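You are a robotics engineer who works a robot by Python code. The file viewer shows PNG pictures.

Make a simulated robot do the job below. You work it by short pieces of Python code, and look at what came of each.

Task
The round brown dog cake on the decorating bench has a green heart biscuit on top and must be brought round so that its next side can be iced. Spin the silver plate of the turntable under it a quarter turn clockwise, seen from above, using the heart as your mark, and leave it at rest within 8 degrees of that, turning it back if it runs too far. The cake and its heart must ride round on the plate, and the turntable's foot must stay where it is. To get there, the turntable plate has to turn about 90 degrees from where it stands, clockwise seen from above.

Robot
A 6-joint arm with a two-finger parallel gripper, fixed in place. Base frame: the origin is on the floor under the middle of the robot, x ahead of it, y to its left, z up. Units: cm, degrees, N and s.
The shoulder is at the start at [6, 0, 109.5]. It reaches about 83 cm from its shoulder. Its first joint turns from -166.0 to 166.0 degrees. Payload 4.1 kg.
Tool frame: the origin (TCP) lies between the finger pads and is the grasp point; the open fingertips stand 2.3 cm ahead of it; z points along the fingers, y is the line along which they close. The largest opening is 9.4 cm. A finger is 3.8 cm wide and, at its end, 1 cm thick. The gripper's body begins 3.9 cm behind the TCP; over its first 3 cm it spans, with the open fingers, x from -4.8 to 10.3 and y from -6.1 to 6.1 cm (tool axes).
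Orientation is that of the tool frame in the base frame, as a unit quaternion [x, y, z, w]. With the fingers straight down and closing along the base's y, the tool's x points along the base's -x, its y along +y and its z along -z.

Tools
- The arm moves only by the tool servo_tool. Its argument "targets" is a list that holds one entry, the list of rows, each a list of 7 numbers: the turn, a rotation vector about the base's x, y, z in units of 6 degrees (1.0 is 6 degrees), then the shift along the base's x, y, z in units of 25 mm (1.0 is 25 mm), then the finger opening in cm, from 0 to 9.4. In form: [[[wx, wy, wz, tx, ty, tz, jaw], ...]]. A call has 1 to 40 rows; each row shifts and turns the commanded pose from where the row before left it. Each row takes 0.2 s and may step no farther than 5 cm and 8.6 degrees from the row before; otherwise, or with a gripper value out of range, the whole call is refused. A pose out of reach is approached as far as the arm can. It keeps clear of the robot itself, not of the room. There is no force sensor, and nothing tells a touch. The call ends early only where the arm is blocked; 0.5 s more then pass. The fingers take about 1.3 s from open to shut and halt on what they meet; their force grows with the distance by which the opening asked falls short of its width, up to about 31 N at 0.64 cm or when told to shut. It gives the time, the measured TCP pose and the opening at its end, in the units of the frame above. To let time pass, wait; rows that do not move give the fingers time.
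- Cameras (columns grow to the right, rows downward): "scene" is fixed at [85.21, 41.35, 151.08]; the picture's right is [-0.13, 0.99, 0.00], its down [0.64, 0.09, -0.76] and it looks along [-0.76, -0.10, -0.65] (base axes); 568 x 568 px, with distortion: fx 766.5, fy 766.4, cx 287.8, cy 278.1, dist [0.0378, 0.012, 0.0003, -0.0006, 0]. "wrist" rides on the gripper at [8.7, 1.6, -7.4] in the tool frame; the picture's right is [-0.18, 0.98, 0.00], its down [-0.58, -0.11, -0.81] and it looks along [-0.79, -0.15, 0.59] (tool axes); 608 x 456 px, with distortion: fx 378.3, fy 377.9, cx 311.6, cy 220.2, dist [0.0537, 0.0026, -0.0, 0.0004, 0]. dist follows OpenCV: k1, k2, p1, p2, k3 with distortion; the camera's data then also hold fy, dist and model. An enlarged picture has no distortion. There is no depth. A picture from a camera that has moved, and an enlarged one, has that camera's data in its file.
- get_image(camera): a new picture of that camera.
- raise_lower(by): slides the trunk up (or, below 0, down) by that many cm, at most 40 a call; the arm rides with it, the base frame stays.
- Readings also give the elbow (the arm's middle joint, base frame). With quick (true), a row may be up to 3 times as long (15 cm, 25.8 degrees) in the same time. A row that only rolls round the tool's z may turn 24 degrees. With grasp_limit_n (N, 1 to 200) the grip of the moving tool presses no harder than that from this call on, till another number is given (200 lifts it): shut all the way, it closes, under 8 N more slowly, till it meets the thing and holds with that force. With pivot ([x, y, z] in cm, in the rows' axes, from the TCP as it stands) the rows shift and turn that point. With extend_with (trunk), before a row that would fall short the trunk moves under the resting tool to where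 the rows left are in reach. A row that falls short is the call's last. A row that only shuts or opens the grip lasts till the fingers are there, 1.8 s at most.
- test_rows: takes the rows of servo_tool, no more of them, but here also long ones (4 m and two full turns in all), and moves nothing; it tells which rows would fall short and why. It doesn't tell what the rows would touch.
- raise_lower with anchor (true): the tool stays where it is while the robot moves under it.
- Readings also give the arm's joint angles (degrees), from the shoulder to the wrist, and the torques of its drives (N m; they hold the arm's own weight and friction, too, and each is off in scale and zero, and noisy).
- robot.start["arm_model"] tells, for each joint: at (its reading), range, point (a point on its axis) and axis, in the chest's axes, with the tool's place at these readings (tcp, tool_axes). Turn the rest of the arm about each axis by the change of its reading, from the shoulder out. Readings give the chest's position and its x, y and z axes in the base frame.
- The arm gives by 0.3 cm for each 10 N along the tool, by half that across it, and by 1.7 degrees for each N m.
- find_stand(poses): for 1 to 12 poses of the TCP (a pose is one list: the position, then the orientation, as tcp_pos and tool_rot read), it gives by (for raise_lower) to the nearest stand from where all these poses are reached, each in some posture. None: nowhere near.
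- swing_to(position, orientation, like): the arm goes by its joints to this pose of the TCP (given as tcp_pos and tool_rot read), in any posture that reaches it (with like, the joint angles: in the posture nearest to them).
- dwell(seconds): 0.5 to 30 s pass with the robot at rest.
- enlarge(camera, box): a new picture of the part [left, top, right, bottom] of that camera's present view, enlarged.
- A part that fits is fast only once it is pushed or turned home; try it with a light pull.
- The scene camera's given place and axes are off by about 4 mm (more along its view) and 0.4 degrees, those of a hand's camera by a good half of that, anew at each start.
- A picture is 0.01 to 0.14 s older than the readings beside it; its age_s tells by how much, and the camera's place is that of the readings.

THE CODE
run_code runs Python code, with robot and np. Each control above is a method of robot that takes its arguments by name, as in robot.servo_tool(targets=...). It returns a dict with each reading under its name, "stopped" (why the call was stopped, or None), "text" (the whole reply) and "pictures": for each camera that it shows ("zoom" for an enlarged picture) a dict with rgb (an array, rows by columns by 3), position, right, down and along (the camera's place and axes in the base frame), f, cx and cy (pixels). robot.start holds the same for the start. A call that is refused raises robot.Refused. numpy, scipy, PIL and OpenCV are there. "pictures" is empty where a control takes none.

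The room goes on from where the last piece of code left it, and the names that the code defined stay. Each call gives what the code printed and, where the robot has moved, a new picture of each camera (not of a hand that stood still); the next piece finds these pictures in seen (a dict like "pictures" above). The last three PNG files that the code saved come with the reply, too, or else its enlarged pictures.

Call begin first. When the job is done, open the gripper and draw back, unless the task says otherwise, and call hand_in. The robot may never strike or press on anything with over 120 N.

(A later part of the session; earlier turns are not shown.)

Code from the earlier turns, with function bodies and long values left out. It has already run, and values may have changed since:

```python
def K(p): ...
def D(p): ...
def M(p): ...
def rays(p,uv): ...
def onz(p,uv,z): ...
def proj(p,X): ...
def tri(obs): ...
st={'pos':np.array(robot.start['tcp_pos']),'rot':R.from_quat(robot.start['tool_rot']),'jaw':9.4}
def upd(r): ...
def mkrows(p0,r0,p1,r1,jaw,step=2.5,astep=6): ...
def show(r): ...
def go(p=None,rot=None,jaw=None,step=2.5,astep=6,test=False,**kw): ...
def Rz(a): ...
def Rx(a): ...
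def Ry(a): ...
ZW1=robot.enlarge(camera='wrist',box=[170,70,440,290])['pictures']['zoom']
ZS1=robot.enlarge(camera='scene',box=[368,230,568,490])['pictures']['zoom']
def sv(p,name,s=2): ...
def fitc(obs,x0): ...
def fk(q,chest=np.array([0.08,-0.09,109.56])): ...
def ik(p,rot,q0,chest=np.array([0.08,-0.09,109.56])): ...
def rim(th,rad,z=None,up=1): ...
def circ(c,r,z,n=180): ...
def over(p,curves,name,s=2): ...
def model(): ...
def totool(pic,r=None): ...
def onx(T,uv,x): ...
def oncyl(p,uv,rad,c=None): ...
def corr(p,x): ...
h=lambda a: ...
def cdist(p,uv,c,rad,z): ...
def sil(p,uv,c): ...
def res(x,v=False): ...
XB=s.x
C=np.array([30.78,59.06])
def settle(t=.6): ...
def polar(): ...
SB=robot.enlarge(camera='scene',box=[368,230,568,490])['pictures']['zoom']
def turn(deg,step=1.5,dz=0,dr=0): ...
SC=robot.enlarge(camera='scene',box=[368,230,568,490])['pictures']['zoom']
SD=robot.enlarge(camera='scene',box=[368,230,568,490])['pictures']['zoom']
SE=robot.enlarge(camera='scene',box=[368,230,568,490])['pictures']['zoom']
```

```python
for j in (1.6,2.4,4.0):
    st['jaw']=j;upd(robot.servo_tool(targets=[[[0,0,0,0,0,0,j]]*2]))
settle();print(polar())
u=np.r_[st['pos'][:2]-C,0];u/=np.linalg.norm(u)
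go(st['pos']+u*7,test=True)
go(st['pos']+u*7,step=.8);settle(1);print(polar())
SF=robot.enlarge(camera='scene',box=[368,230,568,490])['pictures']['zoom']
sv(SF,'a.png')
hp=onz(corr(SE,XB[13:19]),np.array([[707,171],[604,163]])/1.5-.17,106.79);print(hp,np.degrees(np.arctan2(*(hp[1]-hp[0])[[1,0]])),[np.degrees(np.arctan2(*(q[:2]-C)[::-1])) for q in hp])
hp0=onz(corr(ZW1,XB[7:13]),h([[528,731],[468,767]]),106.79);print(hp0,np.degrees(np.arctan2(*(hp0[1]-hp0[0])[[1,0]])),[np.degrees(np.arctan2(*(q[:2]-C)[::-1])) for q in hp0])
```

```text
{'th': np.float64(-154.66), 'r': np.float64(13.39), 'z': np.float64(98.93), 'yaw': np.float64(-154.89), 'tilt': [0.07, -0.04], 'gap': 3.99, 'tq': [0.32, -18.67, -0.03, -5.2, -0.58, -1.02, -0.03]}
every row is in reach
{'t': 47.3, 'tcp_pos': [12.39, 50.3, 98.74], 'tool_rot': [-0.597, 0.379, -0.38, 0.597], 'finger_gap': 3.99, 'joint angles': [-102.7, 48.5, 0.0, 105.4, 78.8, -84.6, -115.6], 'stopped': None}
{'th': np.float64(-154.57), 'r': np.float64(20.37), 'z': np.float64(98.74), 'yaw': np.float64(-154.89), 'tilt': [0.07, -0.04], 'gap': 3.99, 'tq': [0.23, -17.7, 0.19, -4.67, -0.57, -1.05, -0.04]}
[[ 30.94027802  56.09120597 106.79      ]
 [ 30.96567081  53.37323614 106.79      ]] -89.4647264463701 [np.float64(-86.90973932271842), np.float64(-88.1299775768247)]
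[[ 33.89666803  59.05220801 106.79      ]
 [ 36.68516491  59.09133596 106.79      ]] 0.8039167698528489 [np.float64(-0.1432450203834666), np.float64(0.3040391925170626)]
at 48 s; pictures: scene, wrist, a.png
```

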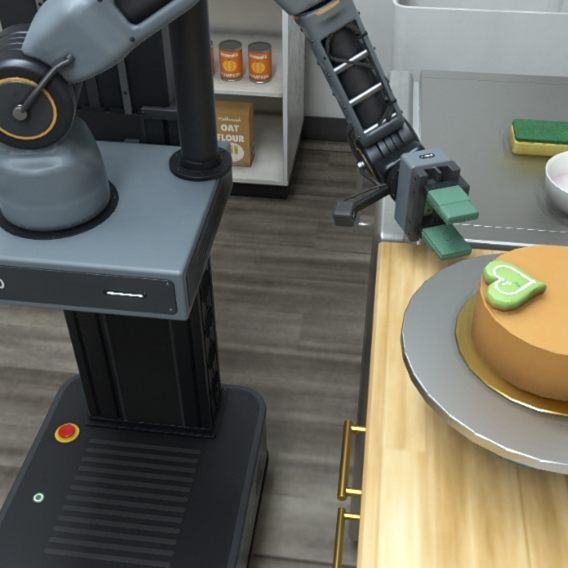

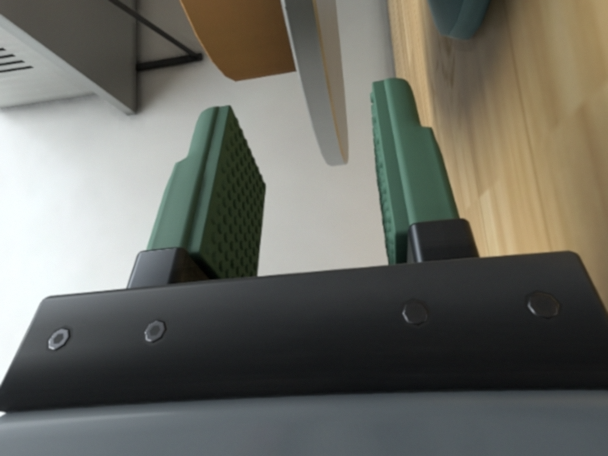

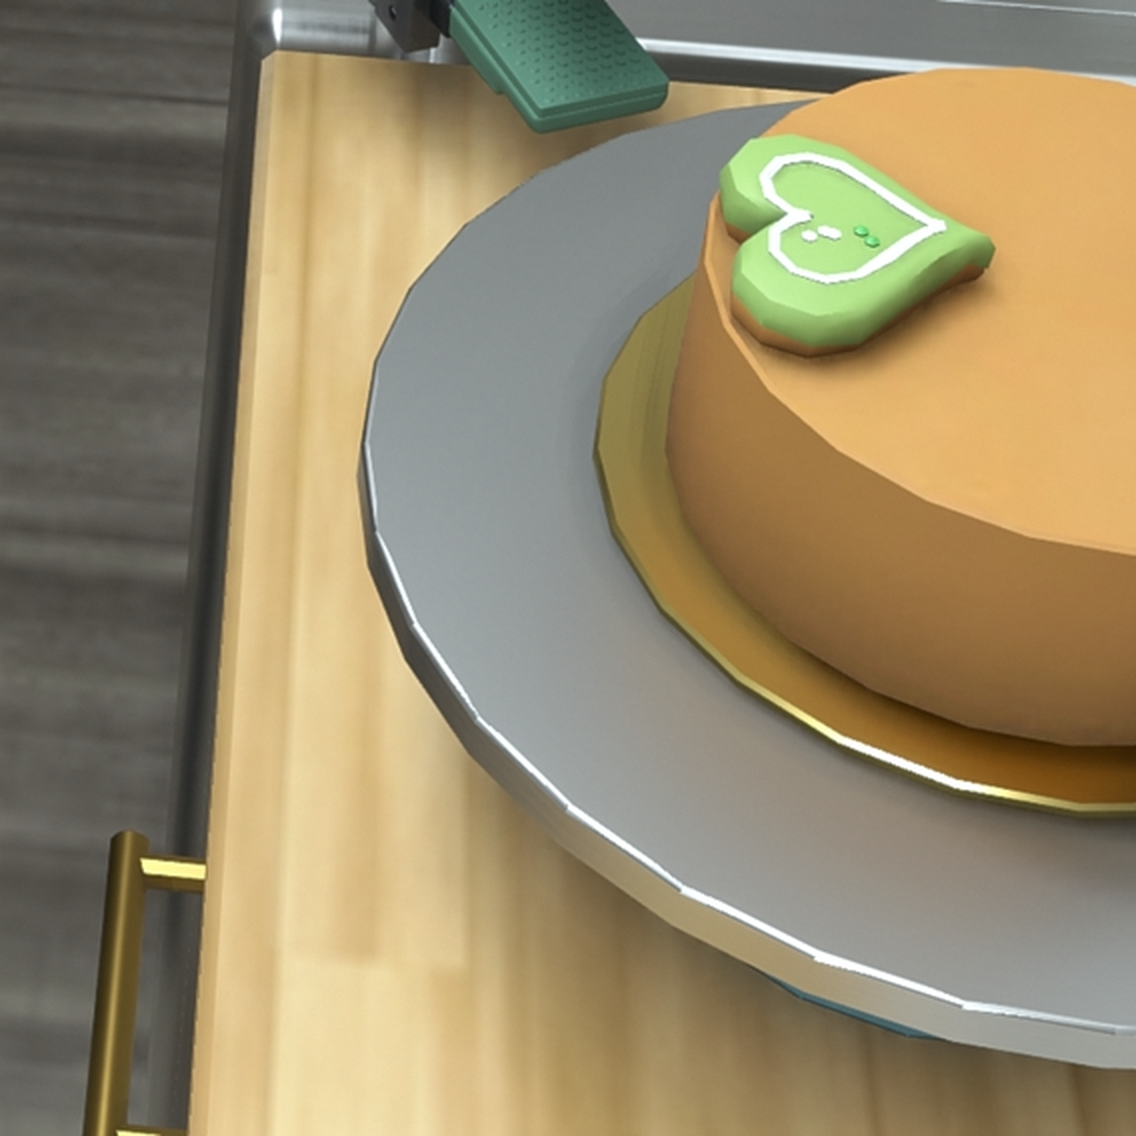

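```python
tgt=np.array([11.,44.,119.])
go(tgt,test=True)
go(tgt,step=1.8,jaw=9.4,grasp_limit_n=200)
settle(1)
G1=robot.enlarge(camera='scene',box=[368,230,568,490])['pictures']['zoom']
settle(4)
G2=robot.enlarge(camera='scene',box=[368,230,568,490])['pictures']['zoom']
def hc(p):
    a=p['rgb'].astype(int);m=(a[...,1]>a[...,0]+15)&(a[...,1]>a[...,2]+40);m[:50]=0;yy,xx=np.nonzero(m);return xx.mean().round(2),yy.mean().round(2),m.sum()
def ft(p):
    a=p['rgb'].astype(int);m=(a[...,2]>a[...,0]+15);m[:470]=0;m[:,:340]=0;yy,xx=np.nonzero(m);return xx.mean().round(2),yy.mean().round(2),m.sum()
print('heart',hc(G1),hc(G2));print('foot',ft(ZS1),ft(G2))
sv(np.hstack([ZS1['rgb'],G2['rgb']]),'a.png',1.5);print(st['last']['text'])
```

```text
would fall short: row 4, 5, 6, 7, 8, 9 (row 4: the arm would meet the robot's body; short by 0.6 cm and 0.0 degrees; the last pose is in reach with the trunk moved by -15.0 cm; with extend_with the robot looks for a place from which the rows are in reach)
{'t': 49.7, 'tcp_pos': [11.65, 47.77, 106.94], 'tool_rot': [0.598, -0.379, 0.377, -0.597], 'finger_gap': 9.41, 'joint angles': [-104.3, 33.7, 0.0, 113.9, 80.7, -83.9, -121.9], 'stopped': None}
heart (np.float64(414.17), np.float64(120.56), np.int64(7402)) (np.float64(414.17), np.float64(120.55), np.int64(7406))
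foot (np.float64(431.33), np.float64(507.29), np.int64(190)) (np.float64(431.39), np.float64(507.21), np.int64(203))
t: 54.7
tcp_pos: [11.66, 47.78, 106.91]
tool_rot: [0.598, -0.378, 0.378, -0.597]
finger_gap: 9.41
joint angles: [-104.3, 33.8, 0.0, 113.8, 80.7, -84.0, -121.9]
joint torques: [0.07, -15.54, 0.31, -5.2, -0.7, -0.94, -0.02]
elbow: [0.84, 19.8, 133.4]
trunk travel left (down, up): [-52.5, 6.5]
chest position: [0.08, -0.09, 109.56]
chest axes: [[1.0, 0.0, 0.0001], [0.0, 1.0, -0.0002], [-0.0001, 0.0002, 1.0]]
at 55 s; pictures: scene, wrist, a.png
```

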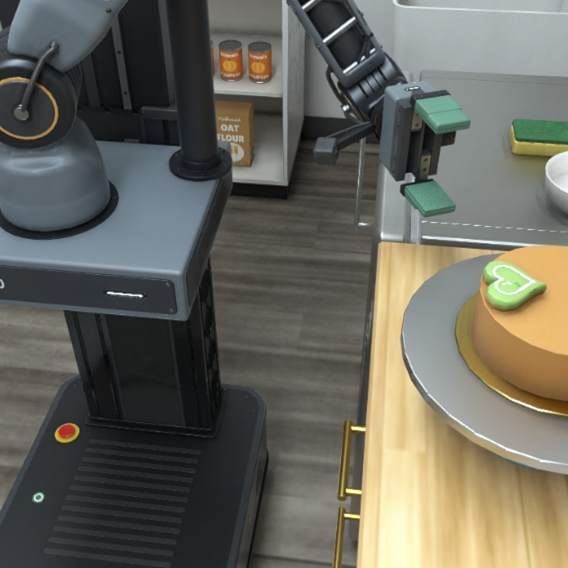

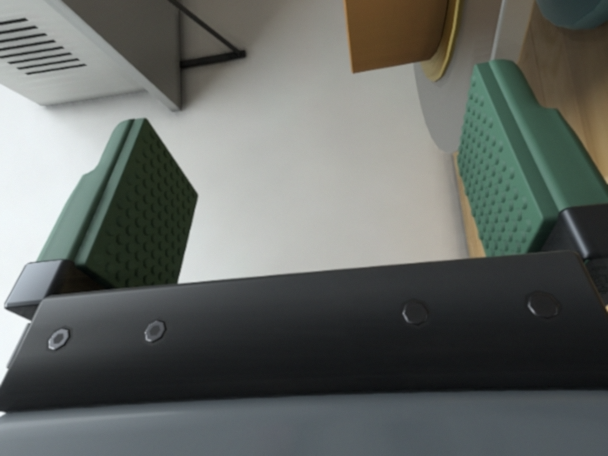

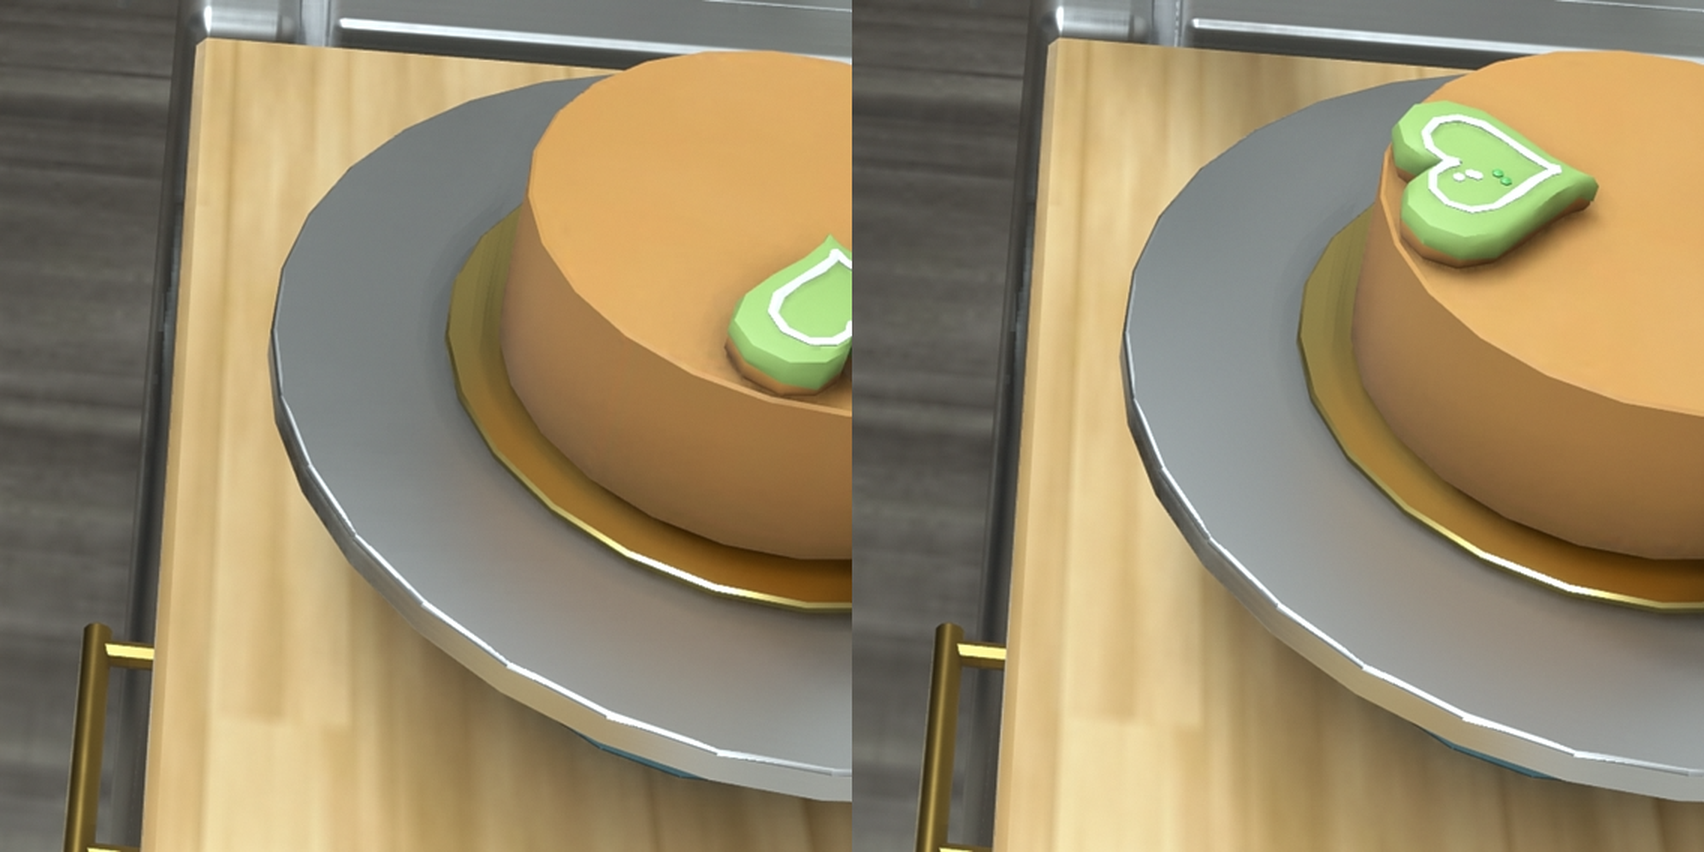

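```python
tgt=np.array([20.,38.,120.]);rt=Rz(35)*st['rot']
t=robot.test_rows(targets=[[[float(x) for x in q] for q in mkrows(st['pos'],st['rot'],tgt,rt,9.4,1.5,4)]])['text'];print(t)
if t.startswith('every row'):
    go(tgt,rt,step=1.5,astep=4);settle(1)
    G3=robot.enlarge(camera='scene',box=[368,230,568,490])['pictures']['zoom'];print(hc(G3),ft(G3))
```

```text
every row is in reach
{'t': 57.9, 'tcp_pos': [20.16, 38.13, 120.05], 'tool_rot': [0.686, -0.183, 0.181, -0.68], 'finger_gap': 9.41, 'joint angles': [-76.8, -13.0, 0.0, 146.6, 23.7, -45.6, -106.9], 'stopped': None}
(np.float64(414.24), np.float64(120.54), np.int64(7414)) (np.float64(430.41), np.float64(507.26), np.int64(199))
at 59 s; pictures: scene, wrist, 069_zoom.png
```

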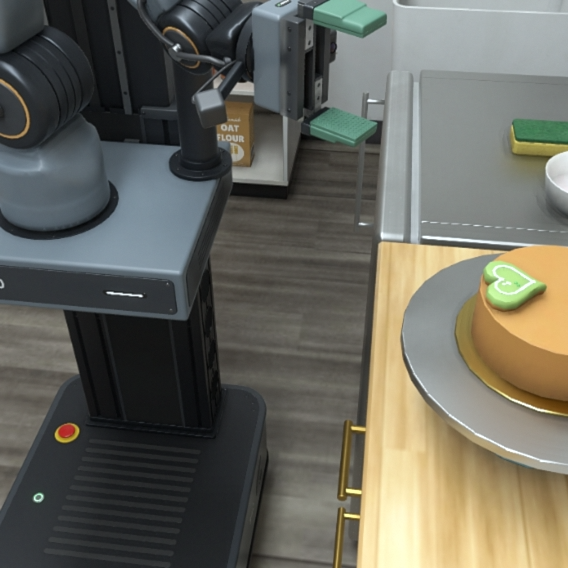

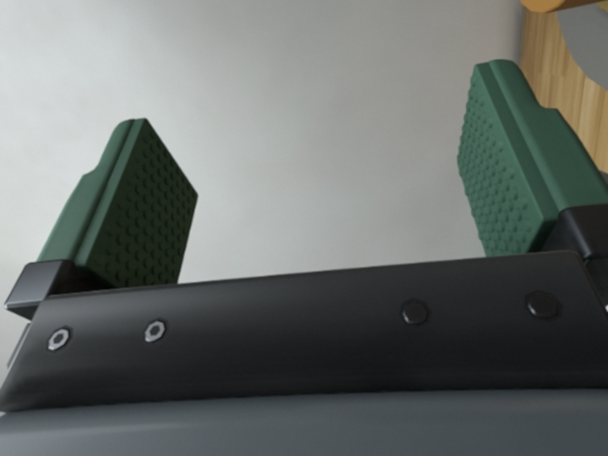

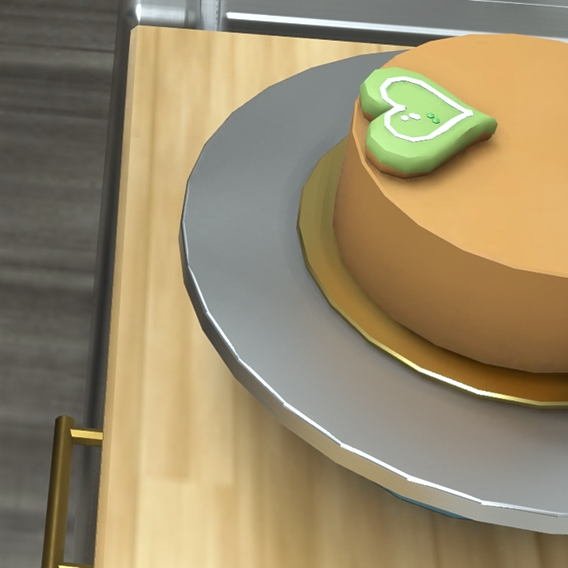

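Request:
hand_in()

```text
Handed in.
```

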